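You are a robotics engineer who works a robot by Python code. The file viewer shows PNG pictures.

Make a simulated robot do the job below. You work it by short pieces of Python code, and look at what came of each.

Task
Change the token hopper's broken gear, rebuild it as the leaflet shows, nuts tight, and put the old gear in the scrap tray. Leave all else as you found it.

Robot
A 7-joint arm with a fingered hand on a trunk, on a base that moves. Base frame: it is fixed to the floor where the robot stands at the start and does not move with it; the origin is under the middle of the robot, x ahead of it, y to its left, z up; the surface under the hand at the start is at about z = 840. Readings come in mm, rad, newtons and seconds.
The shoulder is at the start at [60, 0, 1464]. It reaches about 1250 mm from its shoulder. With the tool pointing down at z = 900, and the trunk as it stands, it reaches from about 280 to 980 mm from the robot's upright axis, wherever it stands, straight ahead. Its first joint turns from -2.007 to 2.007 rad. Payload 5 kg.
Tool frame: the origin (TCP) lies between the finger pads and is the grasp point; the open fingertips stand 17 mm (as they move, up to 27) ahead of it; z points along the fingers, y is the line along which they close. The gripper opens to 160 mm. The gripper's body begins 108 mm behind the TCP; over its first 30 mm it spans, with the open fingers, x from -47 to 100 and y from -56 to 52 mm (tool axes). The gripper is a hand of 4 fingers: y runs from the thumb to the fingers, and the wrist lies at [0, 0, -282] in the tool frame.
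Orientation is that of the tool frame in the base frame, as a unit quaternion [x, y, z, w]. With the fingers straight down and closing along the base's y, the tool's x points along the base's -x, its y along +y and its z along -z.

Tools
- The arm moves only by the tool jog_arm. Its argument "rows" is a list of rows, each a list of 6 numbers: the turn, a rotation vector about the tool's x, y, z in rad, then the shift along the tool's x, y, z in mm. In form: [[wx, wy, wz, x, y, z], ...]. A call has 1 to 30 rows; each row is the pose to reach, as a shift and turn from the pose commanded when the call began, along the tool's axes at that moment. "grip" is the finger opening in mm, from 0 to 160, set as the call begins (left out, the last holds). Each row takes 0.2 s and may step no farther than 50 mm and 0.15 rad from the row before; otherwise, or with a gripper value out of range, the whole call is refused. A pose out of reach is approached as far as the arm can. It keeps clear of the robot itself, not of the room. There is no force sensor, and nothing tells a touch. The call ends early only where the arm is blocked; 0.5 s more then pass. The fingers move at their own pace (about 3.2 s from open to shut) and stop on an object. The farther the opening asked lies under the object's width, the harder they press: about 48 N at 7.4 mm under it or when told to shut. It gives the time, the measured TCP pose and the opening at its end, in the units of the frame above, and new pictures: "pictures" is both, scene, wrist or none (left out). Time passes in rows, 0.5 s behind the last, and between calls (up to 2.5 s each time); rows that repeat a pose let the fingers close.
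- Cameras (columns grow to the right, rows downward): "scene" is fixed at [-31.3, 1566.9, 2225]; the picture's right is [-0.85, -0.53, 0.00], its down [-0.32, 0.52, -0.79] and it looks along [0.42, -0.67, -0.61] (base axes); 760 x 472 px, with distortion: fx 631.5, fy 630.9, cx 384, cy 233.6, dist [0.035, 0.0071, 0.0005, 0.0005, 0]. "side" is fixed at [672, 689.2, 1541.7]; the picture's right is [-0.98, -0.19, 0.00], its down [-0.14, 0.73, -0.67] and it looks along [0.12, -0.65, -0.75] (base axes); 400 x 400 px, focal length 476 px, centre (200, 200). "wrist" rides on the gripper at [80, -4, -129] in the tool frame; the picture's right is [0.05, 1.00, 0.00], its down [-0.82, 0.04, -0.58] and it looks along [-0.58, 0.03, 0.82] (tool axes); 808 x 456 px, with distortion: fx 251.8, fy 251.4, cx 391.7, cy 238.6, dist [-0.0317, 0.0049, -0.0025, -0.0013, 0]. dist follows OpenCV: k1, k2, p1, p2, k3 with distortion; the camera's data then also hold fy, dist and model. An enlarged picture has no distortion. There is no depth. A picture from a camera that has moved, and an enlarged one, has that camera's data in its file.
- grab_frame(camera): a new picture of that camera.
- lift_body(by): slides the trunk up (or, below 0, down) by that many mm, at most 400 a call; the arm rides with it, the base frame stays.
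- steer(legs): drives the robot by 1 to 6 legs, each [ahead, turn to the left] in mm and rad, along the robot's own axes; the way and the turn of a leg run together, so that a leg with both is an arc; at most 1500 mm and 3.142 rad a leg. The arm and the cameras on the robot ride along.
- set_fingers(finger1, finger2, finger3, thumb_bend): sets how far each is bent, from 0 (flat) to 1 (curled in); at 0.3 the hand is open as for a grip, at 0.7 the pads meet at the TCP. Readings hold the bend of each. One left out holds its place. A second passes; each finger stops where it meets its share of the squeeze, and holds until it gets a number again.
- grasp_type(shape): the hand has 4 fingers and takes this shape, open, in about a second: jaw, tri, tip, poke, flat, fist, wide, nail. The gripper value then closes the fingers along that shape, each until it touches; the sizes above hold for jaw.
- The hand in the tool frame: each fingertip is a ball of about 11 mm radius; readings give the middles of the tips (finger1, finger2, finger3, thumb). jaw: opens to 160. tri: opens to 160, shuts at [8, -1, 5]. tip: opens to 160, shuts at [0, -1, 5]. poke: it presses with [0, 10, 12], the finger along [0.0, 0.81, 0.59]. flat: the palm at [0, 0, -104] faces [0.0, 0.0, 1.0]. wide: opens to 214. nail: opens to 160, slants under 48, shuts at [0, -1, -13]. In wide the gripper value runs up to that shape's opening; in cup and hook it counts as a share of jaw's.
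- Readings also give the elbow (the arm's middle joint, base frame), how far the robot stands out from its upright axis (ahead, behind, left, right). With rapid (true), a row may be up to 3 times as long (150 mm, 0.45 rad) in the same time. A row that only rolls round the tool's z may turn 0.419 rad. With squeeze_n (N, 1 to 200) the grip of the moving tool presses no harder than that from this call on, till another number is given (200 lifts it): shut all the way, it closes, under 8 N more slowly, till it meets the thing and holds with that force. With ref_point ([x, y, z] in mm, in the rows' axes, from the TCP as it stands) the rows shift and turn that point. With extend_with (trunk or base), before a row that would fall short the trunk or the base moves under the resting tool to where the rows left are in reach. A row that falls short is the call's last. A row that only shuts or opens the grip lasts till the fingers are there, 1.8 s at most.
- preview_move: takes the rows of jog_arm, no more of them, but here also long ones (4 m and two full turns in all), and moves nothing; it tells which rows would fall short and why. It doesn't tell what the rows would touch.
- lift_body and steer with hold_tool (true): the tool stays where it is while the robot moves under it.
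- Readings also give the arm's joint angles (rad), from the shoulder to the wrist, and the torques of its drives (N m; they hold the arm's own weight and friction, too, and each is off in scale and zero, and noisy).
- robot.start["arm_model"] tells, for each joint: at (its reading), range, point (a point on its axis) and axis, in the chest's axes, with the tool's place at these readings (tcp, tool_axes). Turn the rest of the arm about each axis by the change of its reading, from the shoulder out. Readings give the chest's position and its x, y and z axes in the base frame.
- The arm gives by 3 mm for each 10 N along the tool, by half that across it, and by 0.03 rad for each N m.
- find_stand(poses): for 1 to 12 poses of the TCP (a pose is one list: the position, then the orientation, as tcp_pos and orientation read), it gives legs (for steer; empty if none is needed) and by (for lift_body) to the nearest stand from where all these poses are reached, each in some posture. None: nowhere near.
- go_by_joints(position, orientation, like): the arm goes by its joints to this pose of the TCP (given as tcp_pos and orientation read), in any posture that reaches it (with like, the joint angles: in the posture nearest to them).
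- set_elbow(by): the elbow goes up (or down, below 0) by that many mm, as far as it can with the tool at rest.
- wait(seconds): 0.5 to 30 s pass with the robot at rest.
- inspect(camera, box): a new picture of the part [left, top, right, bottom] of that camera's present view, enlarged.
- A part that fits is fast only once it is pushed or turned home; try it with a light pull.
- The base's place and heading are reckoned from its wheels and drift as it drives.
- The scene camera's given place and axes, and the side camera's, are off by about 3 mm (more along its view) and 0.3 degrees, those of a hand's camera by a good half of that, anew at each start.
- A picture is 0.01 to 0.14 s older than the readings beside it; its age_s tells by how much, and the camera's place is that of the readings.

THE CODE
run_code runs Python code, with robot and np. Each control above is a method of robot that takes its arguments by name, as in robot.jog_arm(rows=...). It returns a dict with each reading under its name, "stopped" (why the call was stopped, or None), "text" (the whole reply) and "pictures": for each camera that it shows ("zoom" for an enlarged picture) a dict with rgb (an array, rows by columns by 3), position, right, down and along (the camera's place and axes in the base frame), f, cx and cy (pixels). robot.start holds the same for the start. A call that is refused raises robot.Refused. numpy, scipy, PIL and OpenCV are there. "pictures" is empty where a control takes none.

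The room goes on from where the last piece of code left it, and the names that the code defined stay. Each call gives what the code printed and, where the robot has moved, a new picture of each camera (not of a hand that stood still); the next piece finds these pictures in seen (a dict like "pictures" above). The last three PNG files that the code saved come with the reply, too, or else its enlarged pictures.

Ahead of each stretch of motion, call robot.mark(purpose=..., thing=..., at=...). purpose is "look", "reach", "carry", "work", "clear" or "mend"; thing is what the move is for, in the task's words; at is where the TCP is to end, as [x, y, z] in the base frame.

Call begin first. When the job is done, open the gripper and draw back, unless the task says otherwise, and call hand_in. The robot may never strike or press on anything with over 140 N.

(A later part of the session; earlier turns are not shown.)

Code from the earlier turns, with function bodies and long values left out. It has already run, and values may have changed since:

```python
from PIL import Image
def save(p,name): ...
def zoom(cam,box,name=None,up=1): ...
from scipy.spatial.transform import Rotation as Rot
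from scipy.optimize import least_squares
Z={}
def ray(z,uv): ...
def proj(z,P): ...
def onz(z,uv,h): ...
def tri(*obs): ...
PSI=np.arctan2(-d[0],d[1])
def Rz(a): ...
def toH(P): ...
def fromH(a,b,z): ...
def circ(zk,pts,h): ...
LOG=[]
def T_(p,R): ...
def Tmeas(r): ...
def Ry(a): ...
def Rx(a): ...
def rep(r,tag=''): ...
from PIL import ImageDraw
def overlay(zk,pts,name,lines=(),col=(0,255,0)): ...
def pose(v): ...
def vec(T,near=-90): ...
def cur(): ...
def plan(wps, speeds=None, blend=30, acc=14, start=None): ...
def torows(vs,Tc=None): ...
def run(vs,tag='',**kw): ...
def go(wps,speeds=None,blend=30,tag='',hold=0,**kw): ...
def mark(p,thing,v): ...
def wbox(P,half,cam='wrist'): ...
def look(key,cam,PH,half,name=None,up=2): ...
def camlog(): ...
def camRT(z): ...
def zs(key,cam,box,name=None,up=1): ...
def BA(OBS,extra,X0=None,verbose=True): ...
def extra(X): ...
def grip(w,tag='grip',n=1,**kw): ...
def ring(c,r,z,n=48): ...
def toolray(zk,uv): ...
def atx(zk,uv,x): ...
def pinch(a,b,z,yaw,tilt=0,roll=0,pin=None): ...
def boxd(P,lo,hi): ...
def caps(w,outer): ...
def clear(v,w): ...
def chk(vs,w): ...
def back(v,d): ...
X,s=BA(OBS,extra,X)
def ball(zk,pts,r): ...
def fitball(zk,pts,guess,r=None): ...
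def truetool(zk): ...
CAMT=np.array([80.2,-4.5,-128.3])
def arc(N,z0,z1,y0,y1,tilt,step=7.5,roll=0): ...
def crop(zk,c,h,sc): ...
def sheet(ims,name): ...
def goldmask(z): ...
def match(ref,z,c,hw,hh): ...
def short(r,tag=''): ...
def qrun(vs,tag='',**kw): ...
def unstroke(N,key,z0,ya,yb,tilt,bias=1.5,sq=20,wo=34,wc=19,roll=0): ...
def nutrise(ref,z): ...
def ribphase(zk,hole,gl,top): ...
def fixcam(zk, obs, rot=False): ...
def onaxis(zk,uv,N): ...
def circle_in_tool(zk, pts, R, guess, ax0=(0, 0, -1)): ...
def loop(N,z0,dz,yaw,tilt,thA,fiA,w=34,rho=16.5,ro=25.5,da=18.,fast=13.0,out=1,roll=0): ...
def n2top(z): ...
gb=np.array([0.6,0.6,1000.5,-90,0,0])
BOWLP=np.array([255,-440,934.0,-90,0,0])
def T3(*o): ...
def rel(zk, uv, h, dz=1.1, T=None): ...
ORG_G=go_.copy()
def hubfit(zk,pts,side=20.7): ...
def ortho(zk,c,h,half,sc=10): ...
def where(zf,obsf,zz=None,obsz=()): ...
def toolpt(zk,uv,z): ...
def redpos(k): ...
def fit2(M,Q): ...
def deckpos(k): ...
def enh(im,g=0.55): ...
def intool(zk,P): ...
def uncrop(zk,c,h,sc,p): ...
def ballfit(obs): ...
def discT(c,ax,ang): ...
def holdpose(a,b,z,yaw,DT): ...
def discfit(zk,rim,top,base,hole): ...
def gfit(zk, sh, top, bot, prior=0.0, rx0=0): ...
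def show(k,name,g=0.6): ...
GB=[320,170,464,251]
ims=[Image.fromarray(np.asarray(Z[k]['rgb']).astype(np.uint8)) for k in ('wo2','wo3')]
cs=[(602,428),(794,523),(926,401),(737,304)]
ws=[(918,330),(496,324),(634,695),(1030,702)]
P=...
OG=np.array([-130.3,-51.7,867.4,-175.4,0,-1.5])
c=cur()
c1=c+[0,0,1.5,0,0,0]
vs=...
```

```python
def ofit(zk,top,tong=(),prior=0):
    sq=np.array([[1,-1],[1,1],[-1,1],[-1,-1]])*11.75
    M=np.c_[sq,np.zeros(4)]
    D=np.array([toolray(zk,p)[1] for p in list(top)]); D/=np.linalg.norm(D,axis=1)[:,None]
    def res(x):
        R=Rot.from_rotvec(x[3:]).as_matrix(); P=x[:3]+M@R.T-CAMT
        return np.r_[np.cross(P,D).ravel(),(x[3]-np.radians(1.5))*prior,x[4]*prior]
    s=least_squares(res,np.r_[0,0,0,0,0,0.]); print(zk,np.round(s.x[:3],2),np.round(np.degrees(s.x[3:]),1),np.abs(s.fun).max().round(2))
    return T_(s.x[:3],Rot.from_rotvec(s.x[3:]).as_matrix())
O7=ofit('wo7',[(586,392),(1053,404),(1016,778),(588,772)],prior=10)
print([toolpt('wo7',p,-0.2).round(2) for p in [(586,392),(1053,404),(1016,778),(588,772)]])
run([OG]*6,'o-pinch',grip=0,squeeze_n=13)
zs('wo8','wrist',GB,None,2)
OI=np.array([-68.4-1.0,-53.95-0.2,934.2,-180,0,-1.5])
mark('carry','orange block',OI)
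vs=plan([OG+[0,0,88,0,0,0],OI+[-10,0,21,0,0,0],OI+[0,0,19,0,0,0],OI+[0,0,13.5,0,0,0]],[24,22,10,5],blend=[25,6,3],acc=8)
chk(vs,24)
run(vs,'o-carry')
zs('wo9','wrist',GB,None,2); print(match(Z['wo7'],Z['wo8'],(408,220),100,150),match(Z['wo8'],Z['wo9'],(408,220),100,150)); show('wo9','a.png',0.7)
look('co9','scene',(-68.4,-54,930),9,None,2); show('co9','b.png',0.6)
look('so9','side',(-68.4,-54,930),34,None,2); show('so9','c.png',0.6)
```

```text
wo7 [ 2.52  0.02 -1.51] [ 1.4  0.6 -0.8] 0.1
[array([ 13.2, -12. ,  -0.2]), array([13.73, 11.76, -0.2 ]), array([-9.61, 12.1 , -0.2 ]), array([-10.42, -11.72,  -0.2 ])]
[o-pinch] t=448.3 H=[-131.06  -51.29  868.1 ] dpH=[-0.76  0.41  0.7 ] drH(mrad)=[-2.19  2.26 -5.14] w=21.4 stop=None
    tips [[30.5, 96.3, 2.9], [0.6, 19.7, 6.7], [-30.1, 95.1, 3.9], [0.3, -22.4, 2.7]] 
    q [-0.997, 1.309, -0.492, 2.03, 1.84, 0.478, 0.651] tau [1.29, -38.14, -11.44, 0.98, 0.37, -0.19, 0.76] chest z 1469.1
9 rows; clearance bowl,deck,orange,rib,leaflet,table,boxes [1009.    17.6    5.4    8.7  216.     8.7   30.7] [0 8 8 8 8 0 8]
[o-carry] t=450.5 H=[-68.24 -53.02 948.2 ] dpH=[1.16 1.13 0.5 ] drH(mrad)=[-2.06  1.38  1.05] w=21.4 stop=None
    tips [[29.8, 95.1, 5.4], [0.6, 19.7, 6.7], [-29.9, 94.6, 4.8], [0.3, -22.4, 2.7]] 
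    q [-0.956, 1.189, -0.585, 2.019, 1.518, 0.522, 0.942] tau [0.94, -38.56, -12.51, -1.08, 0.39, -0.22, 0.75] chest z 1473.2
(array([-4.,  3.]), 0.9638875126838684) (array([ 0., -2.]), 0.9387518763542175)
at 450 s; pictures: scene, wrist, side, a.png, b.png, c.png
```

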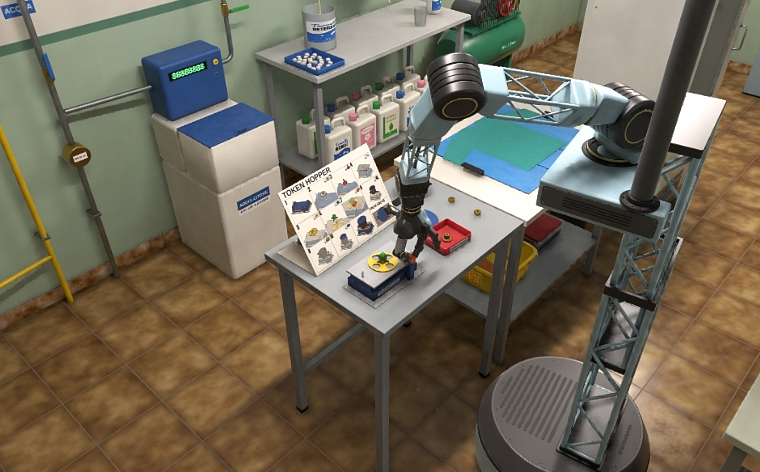

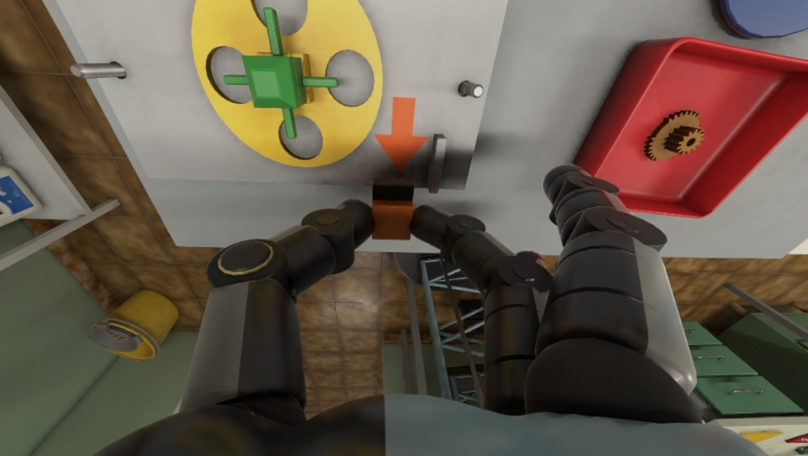

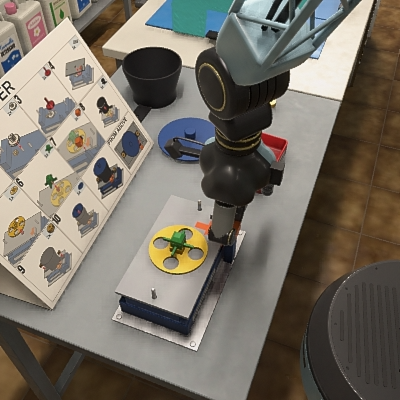

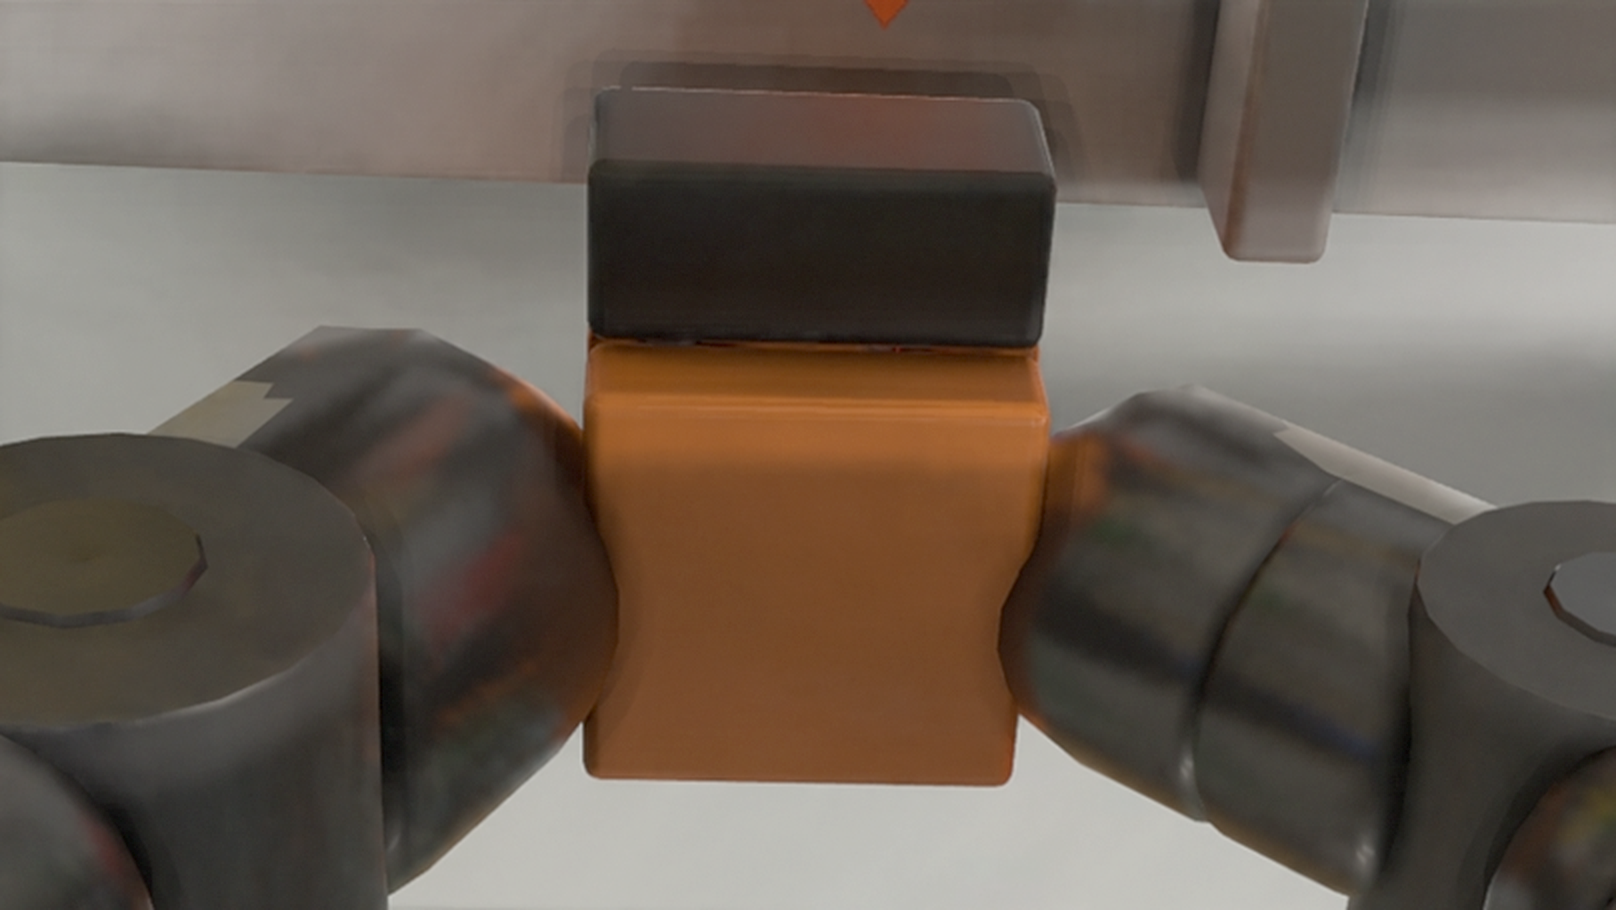

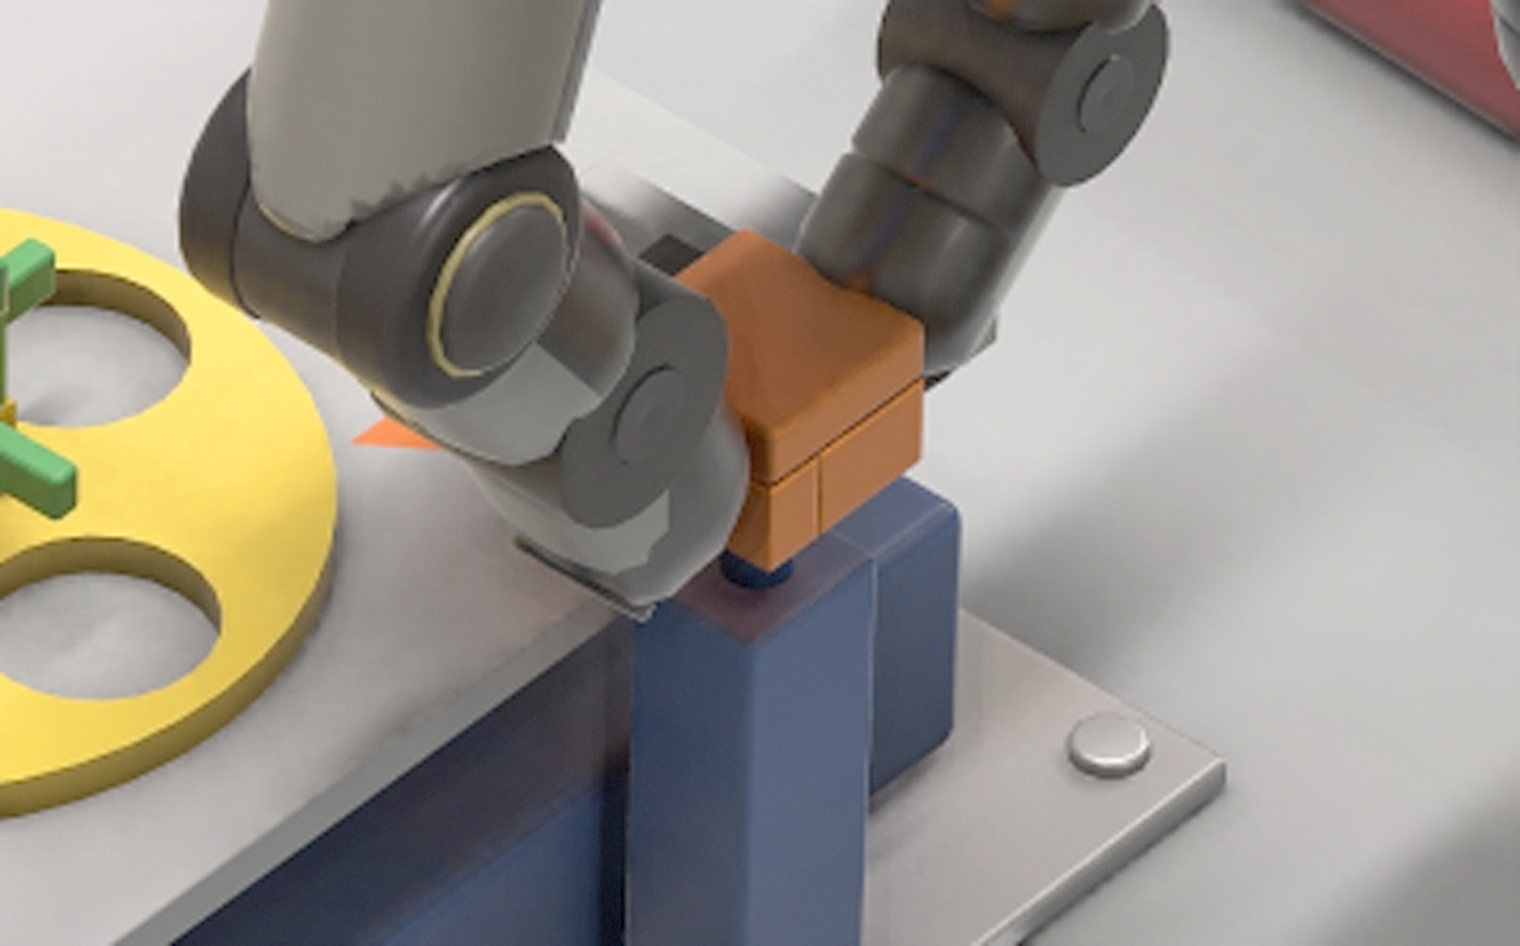

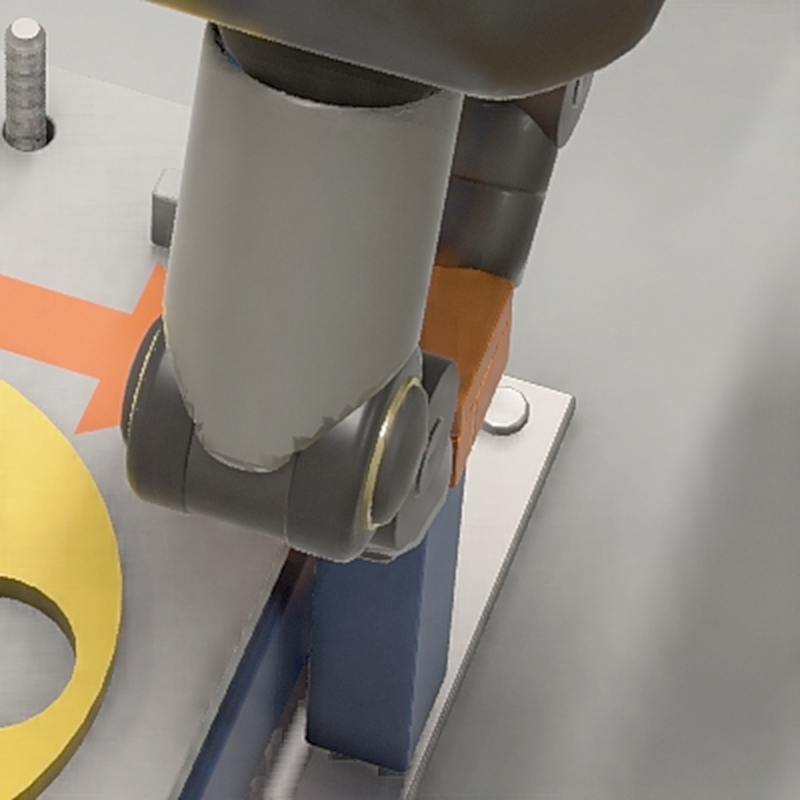

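```python
look('wo9s','wrist',(1.8,-91,939.5),14,None,2); show('wo9s','a.png',0.9)
print(proj('wo9s',fromH(1.8,-91,939.5)))
cs=[(773,428),(925,321),(746,228)]; ws=[(584,779),(1012,787),(1050,410)]
for c,w in zip(cs,ws): print(T3(('co9',c),('wo9',w)))
print(T3(('co9',(925,321)),('so9',(514,286))),T3(('co9',(771,574)),('so9',(455,487))))
for h in (948,949,950):
    P=np.array([toH(onz('co9',p,h)) for p in cs]); Q=np.array([toH(onz('wo9',p,h)) for p in ws]); print(h,((P[0]+P[2])/2).round(2),((Q[0]+Q[2])/2).round(2))
print('peg base',circ('co9',[(722,568),(735,582),(757,589),(780,583),(793,570)],918))
print('pillar',[toH(onz('co9',p,918)).round(2) for p in [(750,646),(876,556)]], [toH(onz('cpeg',p,918)).round(2) for p in [(750,588),(637,523),(876,497)]])
```

```text
[803.66 457.93]
(array([-79.9, -42.4, 949.9]), np.float64(0.3))
(array([-79.9, -66.1, 949.5]), np.float64(0.5))
(array([-56.6, -65.9, 948.7]), np.float64(0.6))
(array([-80.7, -63.8, 950.4]), np.float64(0.6)) (array([-80.5, -41.7, 931.5]), np.float64(0.0))
948 [-67.18 -54.83 948.  ] [-69.42 -54.5  948.  ]
949 [-67.95 -53.9  949.  ] [-68.79 -54.44 949.  ]
950 [-68.72 -52.97 950.  ] [-68.17 -54.37 950.  ]
peg base (array([-68.49, -54.13]), np.float64(3.606060243636315))
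pillar [array([-76.11, -44.1 , 918.  ]), array([-76.38, -63.31, 918.  ])] [array([-76.32, -43.87, 918.  ]), array([-61.33, -43.81, 918.  ]), array([-76.49, -63.19, 918.  ])]
at 450 s; pictures: a.png
```

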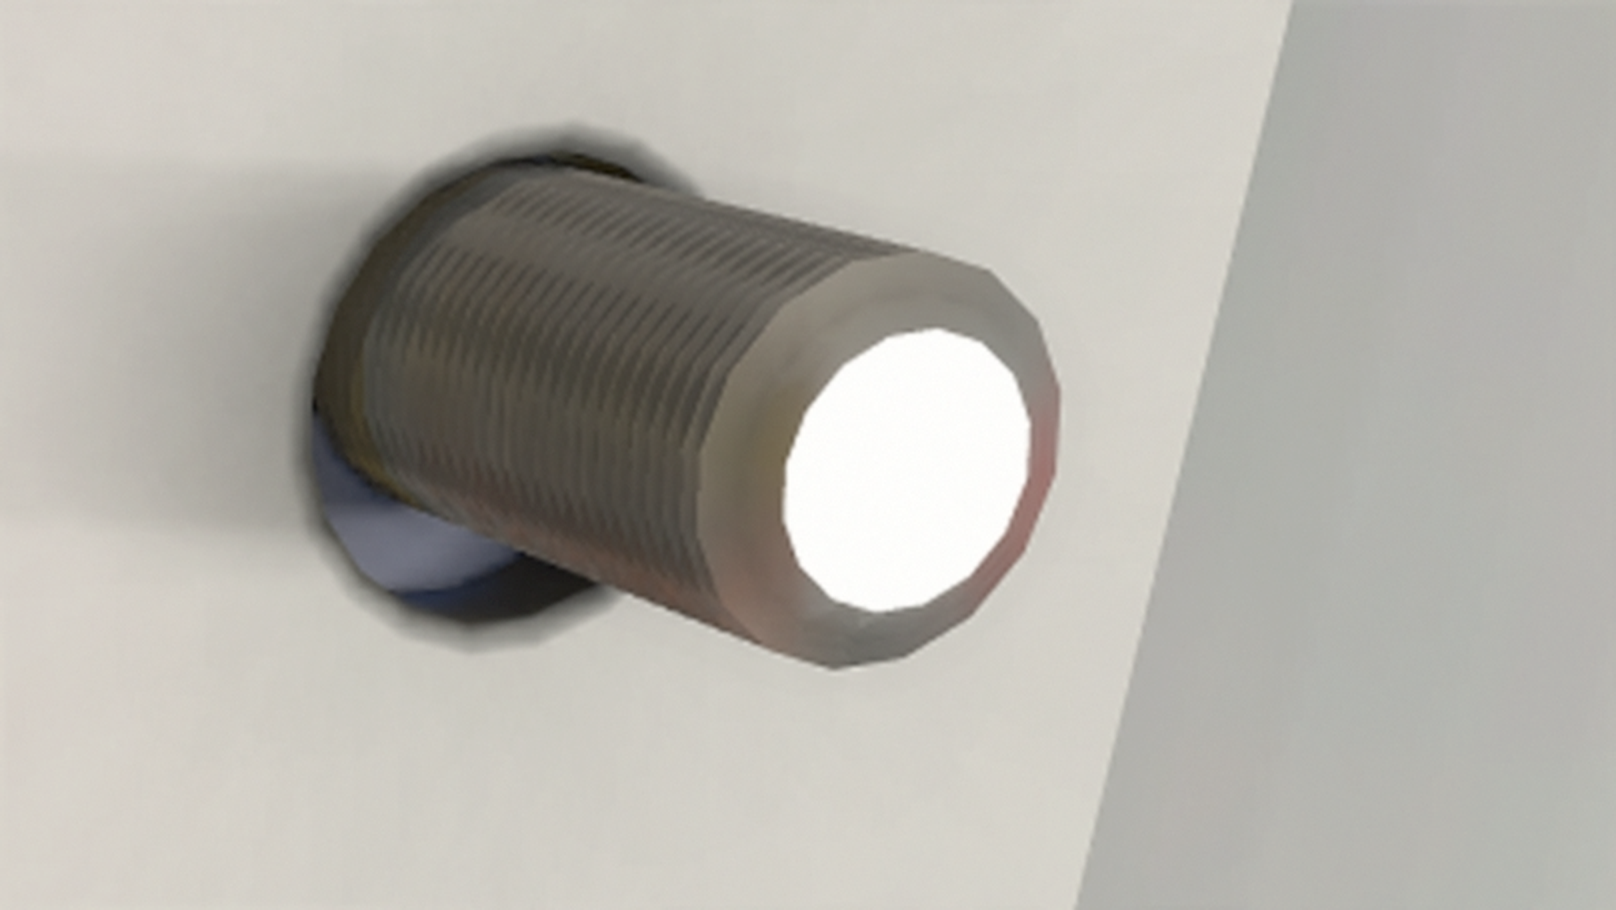

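```python
OI=OI+[0.1,-0.7,-0.7,0.5,0,0]
go([OI+[0,0,11,0,0,0],OI+[0,0,5.5,0,0,0]],[2,2.5],blend=1,tag='o-enter')
zs('wo10','wrist',GB,None,2); d,sc=match(Z['wo9'],Z['wo10'],(408,220),100,150); print(d,sc)
if np.abs(d).max()<=5:
    go([OI+[0,0,-1.2,0,0,0]],[2.5],tag='o-seat')
zs('wo11','wrist',GB,None,2); print(match(Z['wo9'],Z['wo11'],(408,220),100,150)); show('wo11','a.png',0.7)
look('co11','scene',(-68.4,-54,930),9,None,2); show('co11','b.png',0.6)
```

```text
[o-enter] t=451.5 H=[-69.76 -53.61 939.3 ] dpH=[-0.46  1.24  0.3 ] drH(mrad)=[-4.07  1.28  0.29] w=21.4 stop=None
    tips [[29.8, 95.1, 5.4], [0.6, 19.7, 6.7], [-29.9, 94.6, 4.8], [0.3, -22.4, 2.7]] 
    q [-0.948, 1.199, -0.572, 2.012, 1.538, 0.513, 0.916] tau [1.46, -38.66, -12.4, -0.98, 0.41, -0.15, 0.73] chest z 1473.2
[0. 1.] 0.9912027716636658
[o-seat] t=452.4 H=[-68.61 -54.31 934.8 ] dpH=[0.69 0.54 2.5 ] drH(mrad)=[-1.88 -0.52  0.32] w=21.5 stop=None
    tips [[29.8, 95.1, 5.4], [0.6, 19.7, 6.7], [-29.9, 94.6, 4.8], [0.3, -22.4, 2.7]] 
    q [-0.942, 1.21, -0.565, 2.005, 1.546, 0.508, 0.911] tau [1.45, -36.29, -11.7, -0.68, 0.35, -0.3, 0.72] chest z 1473.3
(array([1., 4.]), 0.9832202792167664)
at 452 s; pictures: scene, wrist, side, a.png, b.png
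```

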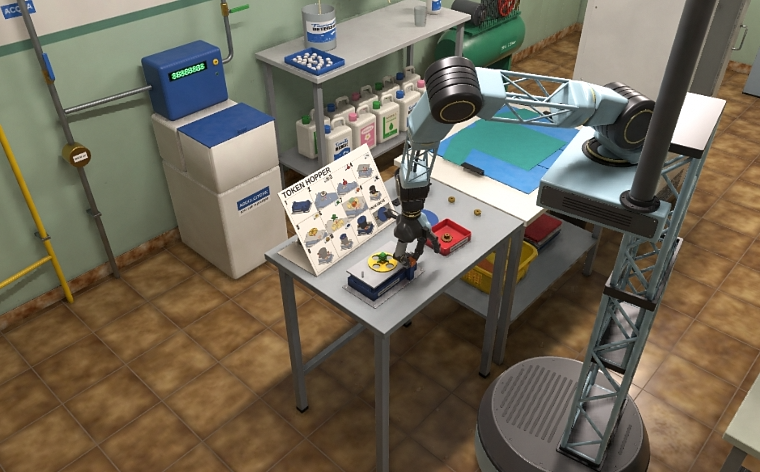

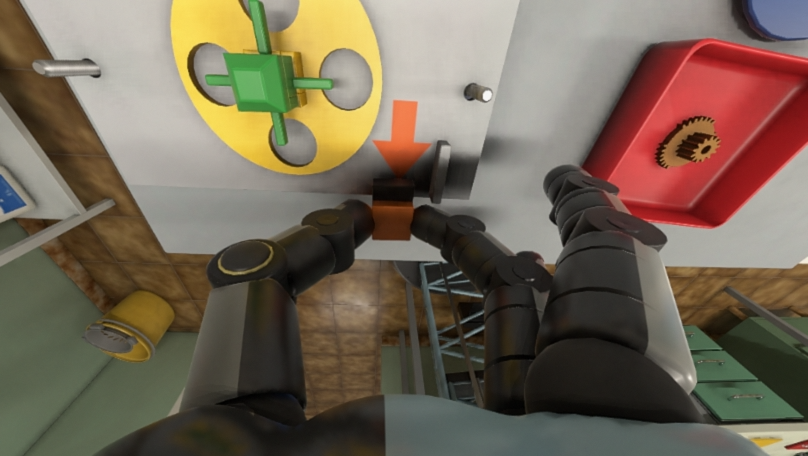

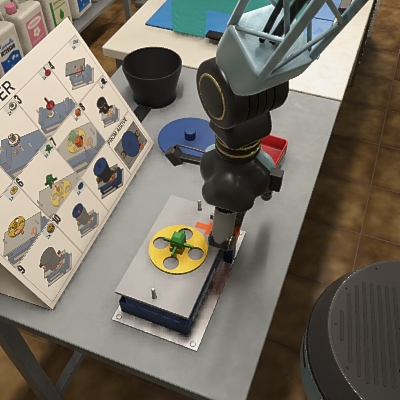

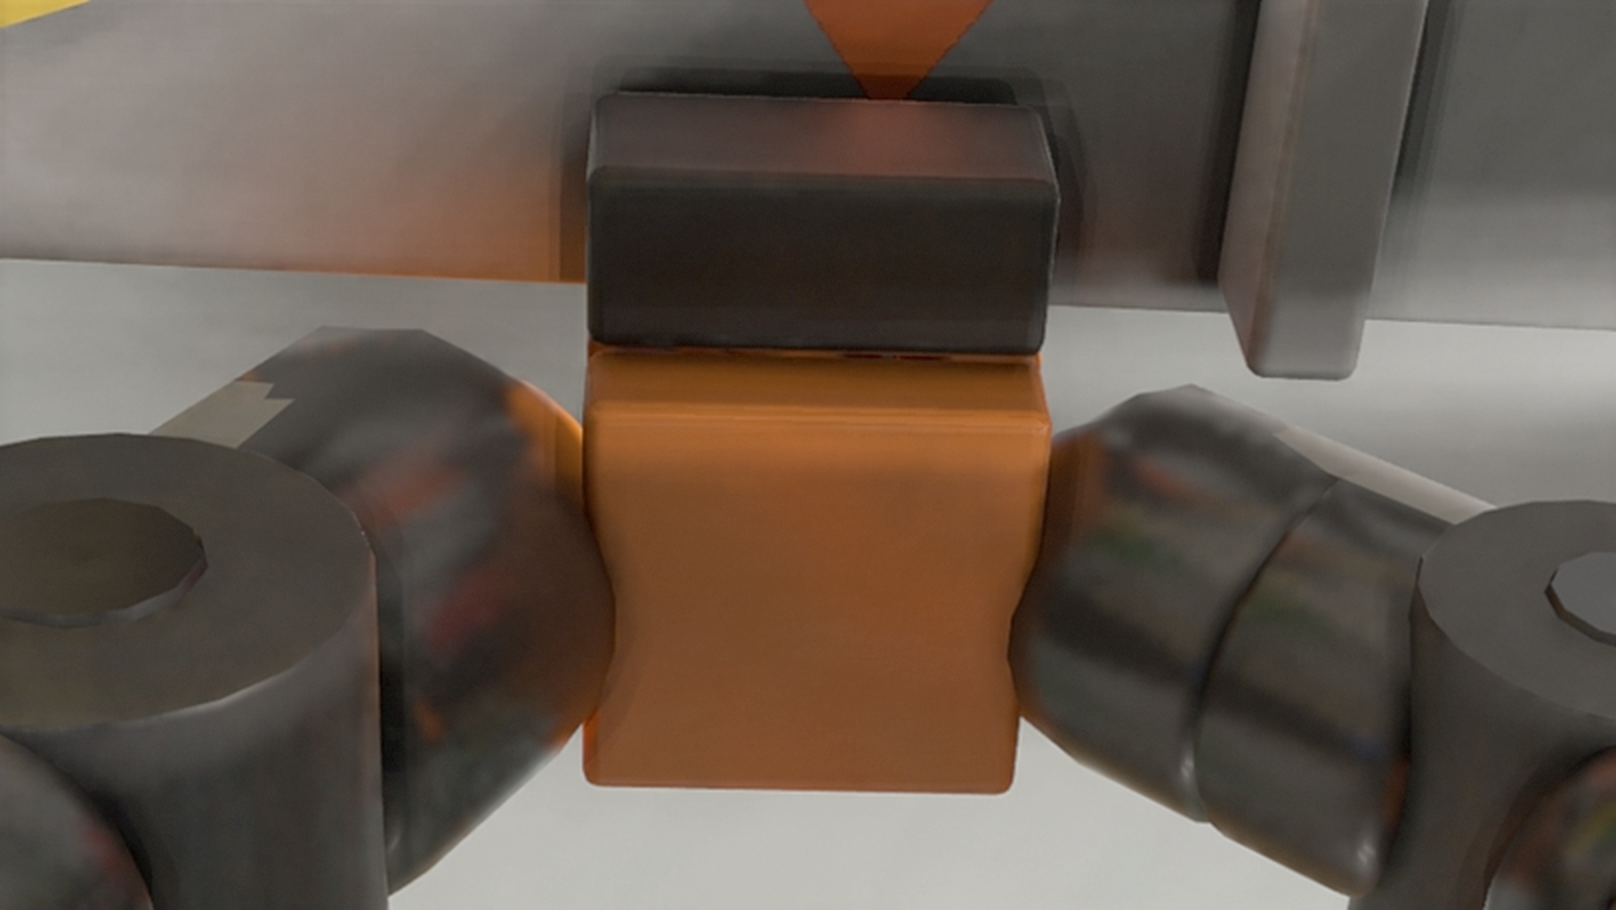

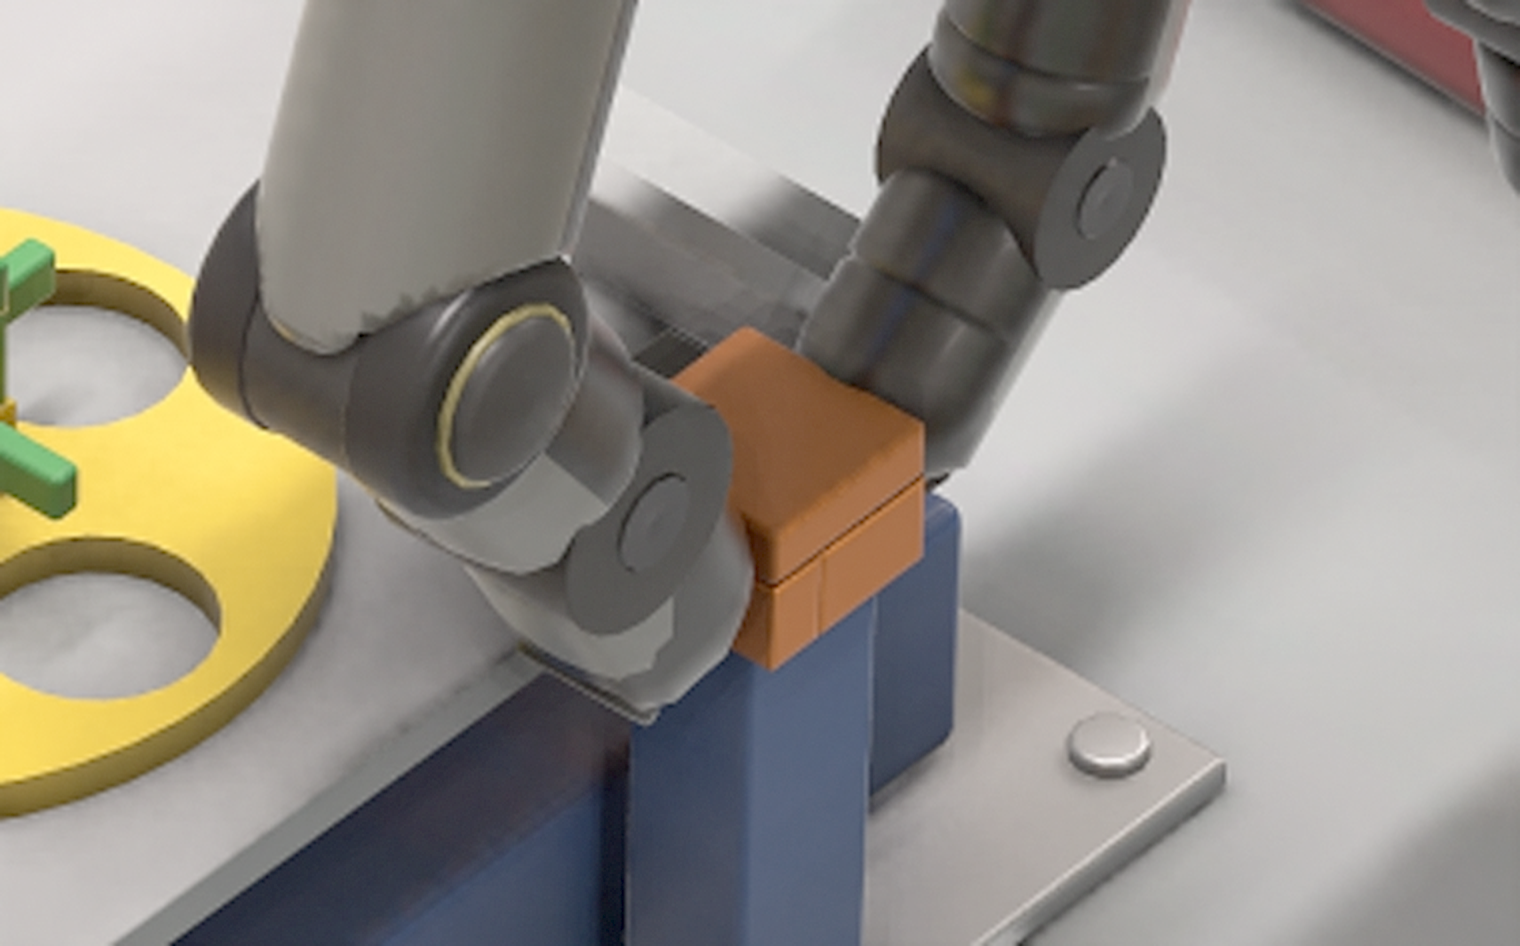

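```python
P=np.array([toH(onz('co11',p,935.3)) for p in [(776,530),(926,420),(748,325)]]); print(P.round(2),((P[0]+P[2])/2).round(2))
print([ (k,toH(X[k]).round(1)) for k in ('o1','o2','o3','o4')])
for i,l in enumerate(LOG):
    v=vec(l['Tc'],-90)
    if l['tag'] and not l['tag'] in ('back','turn') and 'loop' not in l['tag']:
        t=l['r']['time_s']
        if t<30 or 185<t<285: print(i,l['tag'],t,v.round(1),((l['Tm'][:3,3]-l['Tc'][:3,3])@Rz(PSI)).round(1),l['r']['gripper_width'],l['r']['joint torques'][1],l['r']['joint torques'][3])
print(len(LOG))
```

```text
[[-79.31 -43.73 935.3 ]
 [-79.27 -66.92 935.3 ]
 [-56.31 -66.19 935.3 ]] [-67.81 -54.96 935.3 ]
[('o1', array([-58.3, -64.1, 938.2])), ('o2', array([-80.5, -63.8, 938.4])), ('o3', array([-81.5, -40.3, 939.1])), ('o4', array([-58. , -40.7, 938.5]))]
0 steer 2.0 [  31.7 -501.3 1085.9   10.6    0.     0. ] [0. 0. 0.] 160.0 -36.46 -6.29
1 tip 2.9 [  31.7 -501.3 1085.9   10.6    0.     0. ] [ 0.2  0.  -0.2] 160.0 -36.44 -6.7
2 above knob 6.6 [   0.5   -0.8 1070.   -90.     0.     0. ] [-0.5  0.6 -2.8] 50.2 -39.93 -7.29
3 at knob 7.7 [   2.5    0.3 1032.   -90.     0.     0. ] [ 0.9 -1.4 -1.5] 42.4 -40.06 -7.17
4 grip 9.6 [   2.5    0.3 1032.   -90.     0.     0. ] [ 0.6 -1.7 -3.2] 21.1 -41.07 -6.82
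5 lid up 10.7 [   2.5    0.3 1062.   -90.     0.     0. ] [ 0.4 -0.5 -1.3] 21.1 -39.94 -7.73
6 lid down 14.0 [ 113. -320.  881. -125.    0.    0.] [ 1.1 -0.3 -1.2] 21.1 -43.67 -4.45
7 lid on table 14.3 [ 113.  -320.   877.5 -125.     0.     0. ] [ 0.9 -0.4  1.9] 21.1 -38.46 -3.3
8 release 16.2 [ 113.  -320.   877.5 -125.     0.     0. ] [ 0.3 -0.3 -0.2] 34.2 -42.37 -5.23
9 pre nut1 21.2 [   8.1  107.4  964.7 -110.   -30.     0. ] [ 1.1 -0.2 -0.6] 42.2 -49.17 -7.36
10 at nut1 22.3 [   2.3   94.9  940.1 -110.   -30.     0. ] [1.3 0.5 0.9] 33.6 -48.4 -6.94
11 pinch 23.6 [   2.3   94.9  940.1 -110.   -30.     0. ] [-0.4  0.1  1.4] 21.7 -50.28 -7.89
12 stroke1 26.0 [  0.1  94.4 940.6 -44.  -30.    0. ] [ 0.4  0.3 -0. ] 21.6 -45.48 -6.0
58 nut1 down 189.3 [ 104.4 -497.7  868.   -90.    -7.    -3. ] [ 0.2 -0.9  2.1] 20.8 -40.79 -4.55
59 release 190.8 [ 104.4 -497.7  868.   -90.    -7.    -3. ] [-0.2 -1.1  3.1] 42.2 -38.24 -2.07
60 pre nut2 194.2 [   2.  -107.5  965.2  -89.    30.     0. ] [1.1 0.6 2. ] 34.4 -37.59 -0.54
61 at nut2 195.1 [  1.6 -93.3 940.2 -89.   30.    0. ] [ 0.2 -1.5  2.6] 33.0 -36.04 -0.68
62 pinch 196.4 [  1.6 -93.3 940.2 -89.   30.    0. ] [-0.4  0.1  1.8] 24.9 -37.66 -0.5
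63 stroke n2 197.9 [  2.5 -93.1 940.4 -66.   30.    0. ] [ 0.1 -0.3  1.8] 24.8 -41.15 -3.73
72 pull 237.8 [  1.5 -91.7 948.2 -83.    7.   -2. ] [-0.2 -0.4  0.2] 23.6 -39.84 -4.01
73 nut2 down 241.4 [ -15.8 -498.5  867.8  -55.     7.    -2. ] [ 0.5 -0.5  2.5] 23.6 -38.93 -1.54
74 release 243.5 [ -15.8 -498.5  867.8  -55.     7.    -2. ] [ 1.4 -0.9  1.6] 40.5 -35.88 -0.58
75 over bowl 247.4 [   1.5    0.7 1052.   -90.     0.     0. ] [1.2 0.5 0.6] 129.7 -40.71 -6.94
76 jaw 248.3 [   1.5    0.7 1052.   -90.     0.     0. ] [1.2 0.1 0.5] 158.8 -40.34 -7.26
77 at bowl 249.6 [   0.6    0.6 1000.5  -90.     0.     0. ] [0.7 1.5 1.1] 153.4 -41.69 -6.13
78 grip bowl 251.1 [   0.6    0.6 1000.5  -90.     0.     0. ] [1.1 1.5 1.4] 127.9 -41.2 -5.69
79 bowl up 252.3 [   0.6    0.6 1024.5  -90.     0.     0. ] [2.  0.8 2.2] 126.3 -40.58 -7.5
80 bowl down 256.7 [ 255. -440.  934.  -90.    0.    0.] [-0.9  1.2  0.8] 127.0 -49.38 -9.9
81 release bowl 260.1 [ 255. -440.  989.  -90.    0.    0.] [0.6 0.8 1.4] 155.1 -47.86 -10.01
83 pre orange 264.5 [ -68.5  -54.3  961.7 -180.     0.     0. ] [ 0.7 -1.2  1.3] 37.8 -38.9 -2.57
84 at orange 265.5 [ -68.7  -53.7  932.5 -180.     0.     0. ] [ 0.6  1.1 -0.5] 34.1 -39.45 -2.5
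85 pinch orange 267.5 [ -68.7  -53.7  932.5 -180.     0.     0. ] [0.3 0.7 1.8] 21.1 -39.4 -2.18
86 pull orange 269.5 [ -68.7  -53.7  952.5 -180.     0.     0. ] [ 1.  -0.4  1.7] 21.0 -39.49 -2.48
87 orange down 271.6 [-127.  -54.  867. -180.    0.    0.] [ 2.  -0.1  2.9] 21.0 -37.72 0.18
88 release 273.7 [-127.  -54.  867. -180.    0.    0.] [1.9 0.2 2.7] 38.0 -38.58 0.0
89 pre green 277.4 [  1.6   0.9 981.4 -90.    0.   -2.5] [0.4 0.5 2.3] 33.1 -41.21 -5.32
90 at green 278.4 [  1.6   1.2 954.2 -90.    0.   -2.5] [ 0.6 -0.4  2.1] 28.3 -41.9 -5.8
91 pinch green 279.7 [  1.6   1.2 954.2 -90.    0.   -2.5] [ 0.8 -0.4  2. ] 20.5 -41.85 -5.4
92 reopen 282.0 [  1.5   1.2 955.6 -90.    0.    0. ] [0.9 0.2 1.3] 29.0 -41.79 -5.94
93 pinch green 284.3 [  1.5   1.2 955.6 -90.    0.    0. ] [1.1 0.3 1.4] 17.6 -42.22 -5.91
182
at 452 s; pictures: none, as the robot has not moved
```

```python
pts=[onz('co11',p,935.3) for p in [(776,530),(926,420),(748,325)]]+[onz('co11',p,918.4) for p in [(771,672),(921,555)]]
c=[]
for k,z in Z.items():
    if z.get('cam')=='scene':
        uv=proj(z,fromH(-68.4,-54,930))/z['up']; 
        if 20<uv[0]<740 and 20<uv[1]<450: c.append((k,round(z['f'])))
print(c)
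```

```text
[('sc_h', 3314), ('sc_t', 1195), ('sc3', 3314), ('sc5', 3728), ('scb1', 4141), ('sch', 4660), ('sco', 9300), ('cy5', 3316), ('cd2', 9988), ('cd3', 7457), ('cd4', 3314), ('cd9', 4654), ('cwd10', 4654), ('cwd12', 4654), ('cy6', 6211), ('cy11', 6769), ('cy12', 2485), ('cy13', 3728), ('cg7', 7451), ('cy14', 3728), ('cy15', 5961), ('cg8', 5961), ('cg10', 7451), ('cpeg', 9988), ('co9', 9988), ('co11', 9988)]
at 452 s; pictures: none, as the robot has not moved
```

```python
ims=[]
for k in ('sch','sco','co11'):
    z=Z[k]; u=proj(z,fromH(-68.4,-54,928)); h=26*z['f']/1700; sc=350/h
    im=enh(crop(k,u,h,sc),0.7); d=ImageDraw.Draw(im)
    for P in pts:
        q=(proj(z,P)-u)/z['up']*sc+350; d.line([q[0]-8,q[1],q[0]+8,q[1]],fill=(0,255,0)); d.line([q[0],q[1]-8,q[0],q[1]+8],fill=(0,255,0))
    ims.append(im)
sheet(ims,'a.png')
```

```text
at 452 s; pictures: none, as the robot has not moved
```

```python
import os
print(os.getcwd(),[i.size for i in ims])
sheet([i.resize((530,530)) for i in ims],'cmp.png')
```

```text
/workdir/runs/start0 [(700, 700), (700, 700), (700, 700)]
at 452 s; pictures: cmp.png
```

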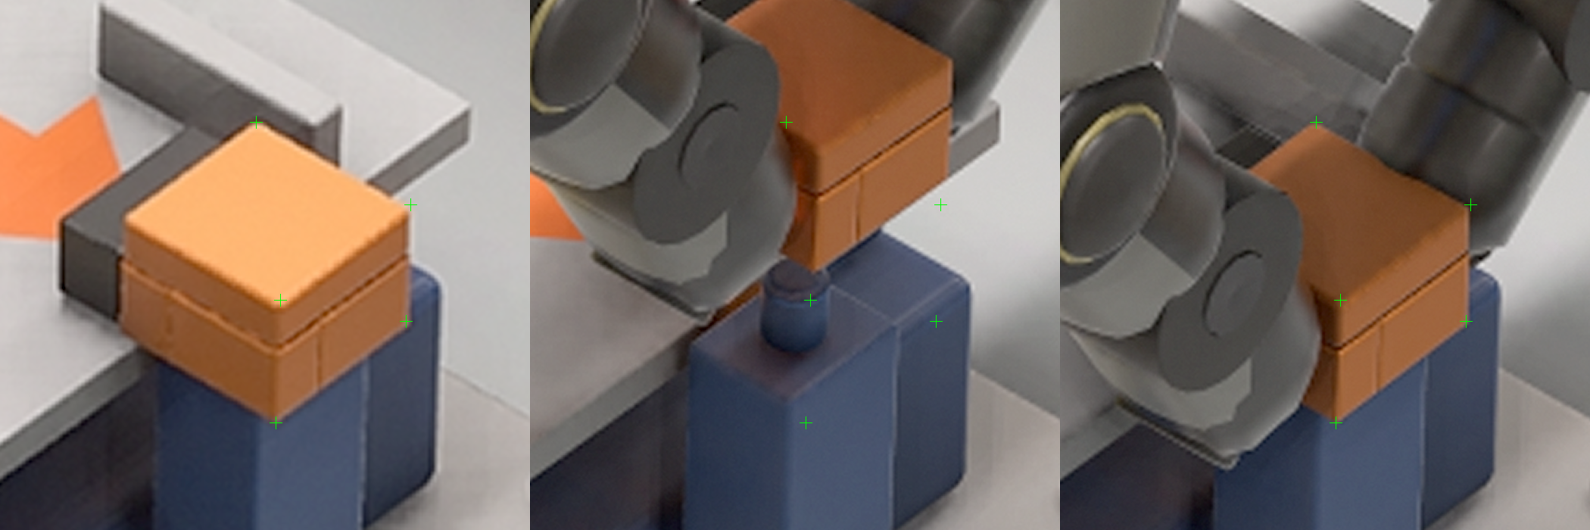

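```python
look('sbw','side',(255,-440,900),110,None,2); look('cbw','scene',(255,-440,900),45,None,2)
overlay('sbw',[],'a.png',lines=[ring((255,-439),68,941.7)])
show('cbw','b.png',0.7)
ims=[Image.fromarray(np.asarray(Z[k]['rgb']).astype(np.uint8)) for k in ('wb0e','wb1e')]
print([k for k in Z if k.startswith('wb') or k.startswith('scb')], gb, BOWLP)
sheet([enh(i,0.6) for i in ims],'cmp.png')
```

```text
['wb0', 'wb0e', 'wb1e', 'scb1', 'scb2', 'wbp'] [   0.6    0.6 1000.5  -90.     0.     0. ] [ 255. -440.  934.  -90.    0.    0.]
at 452 s; pictures: a.png, b.png, cmp.png
```

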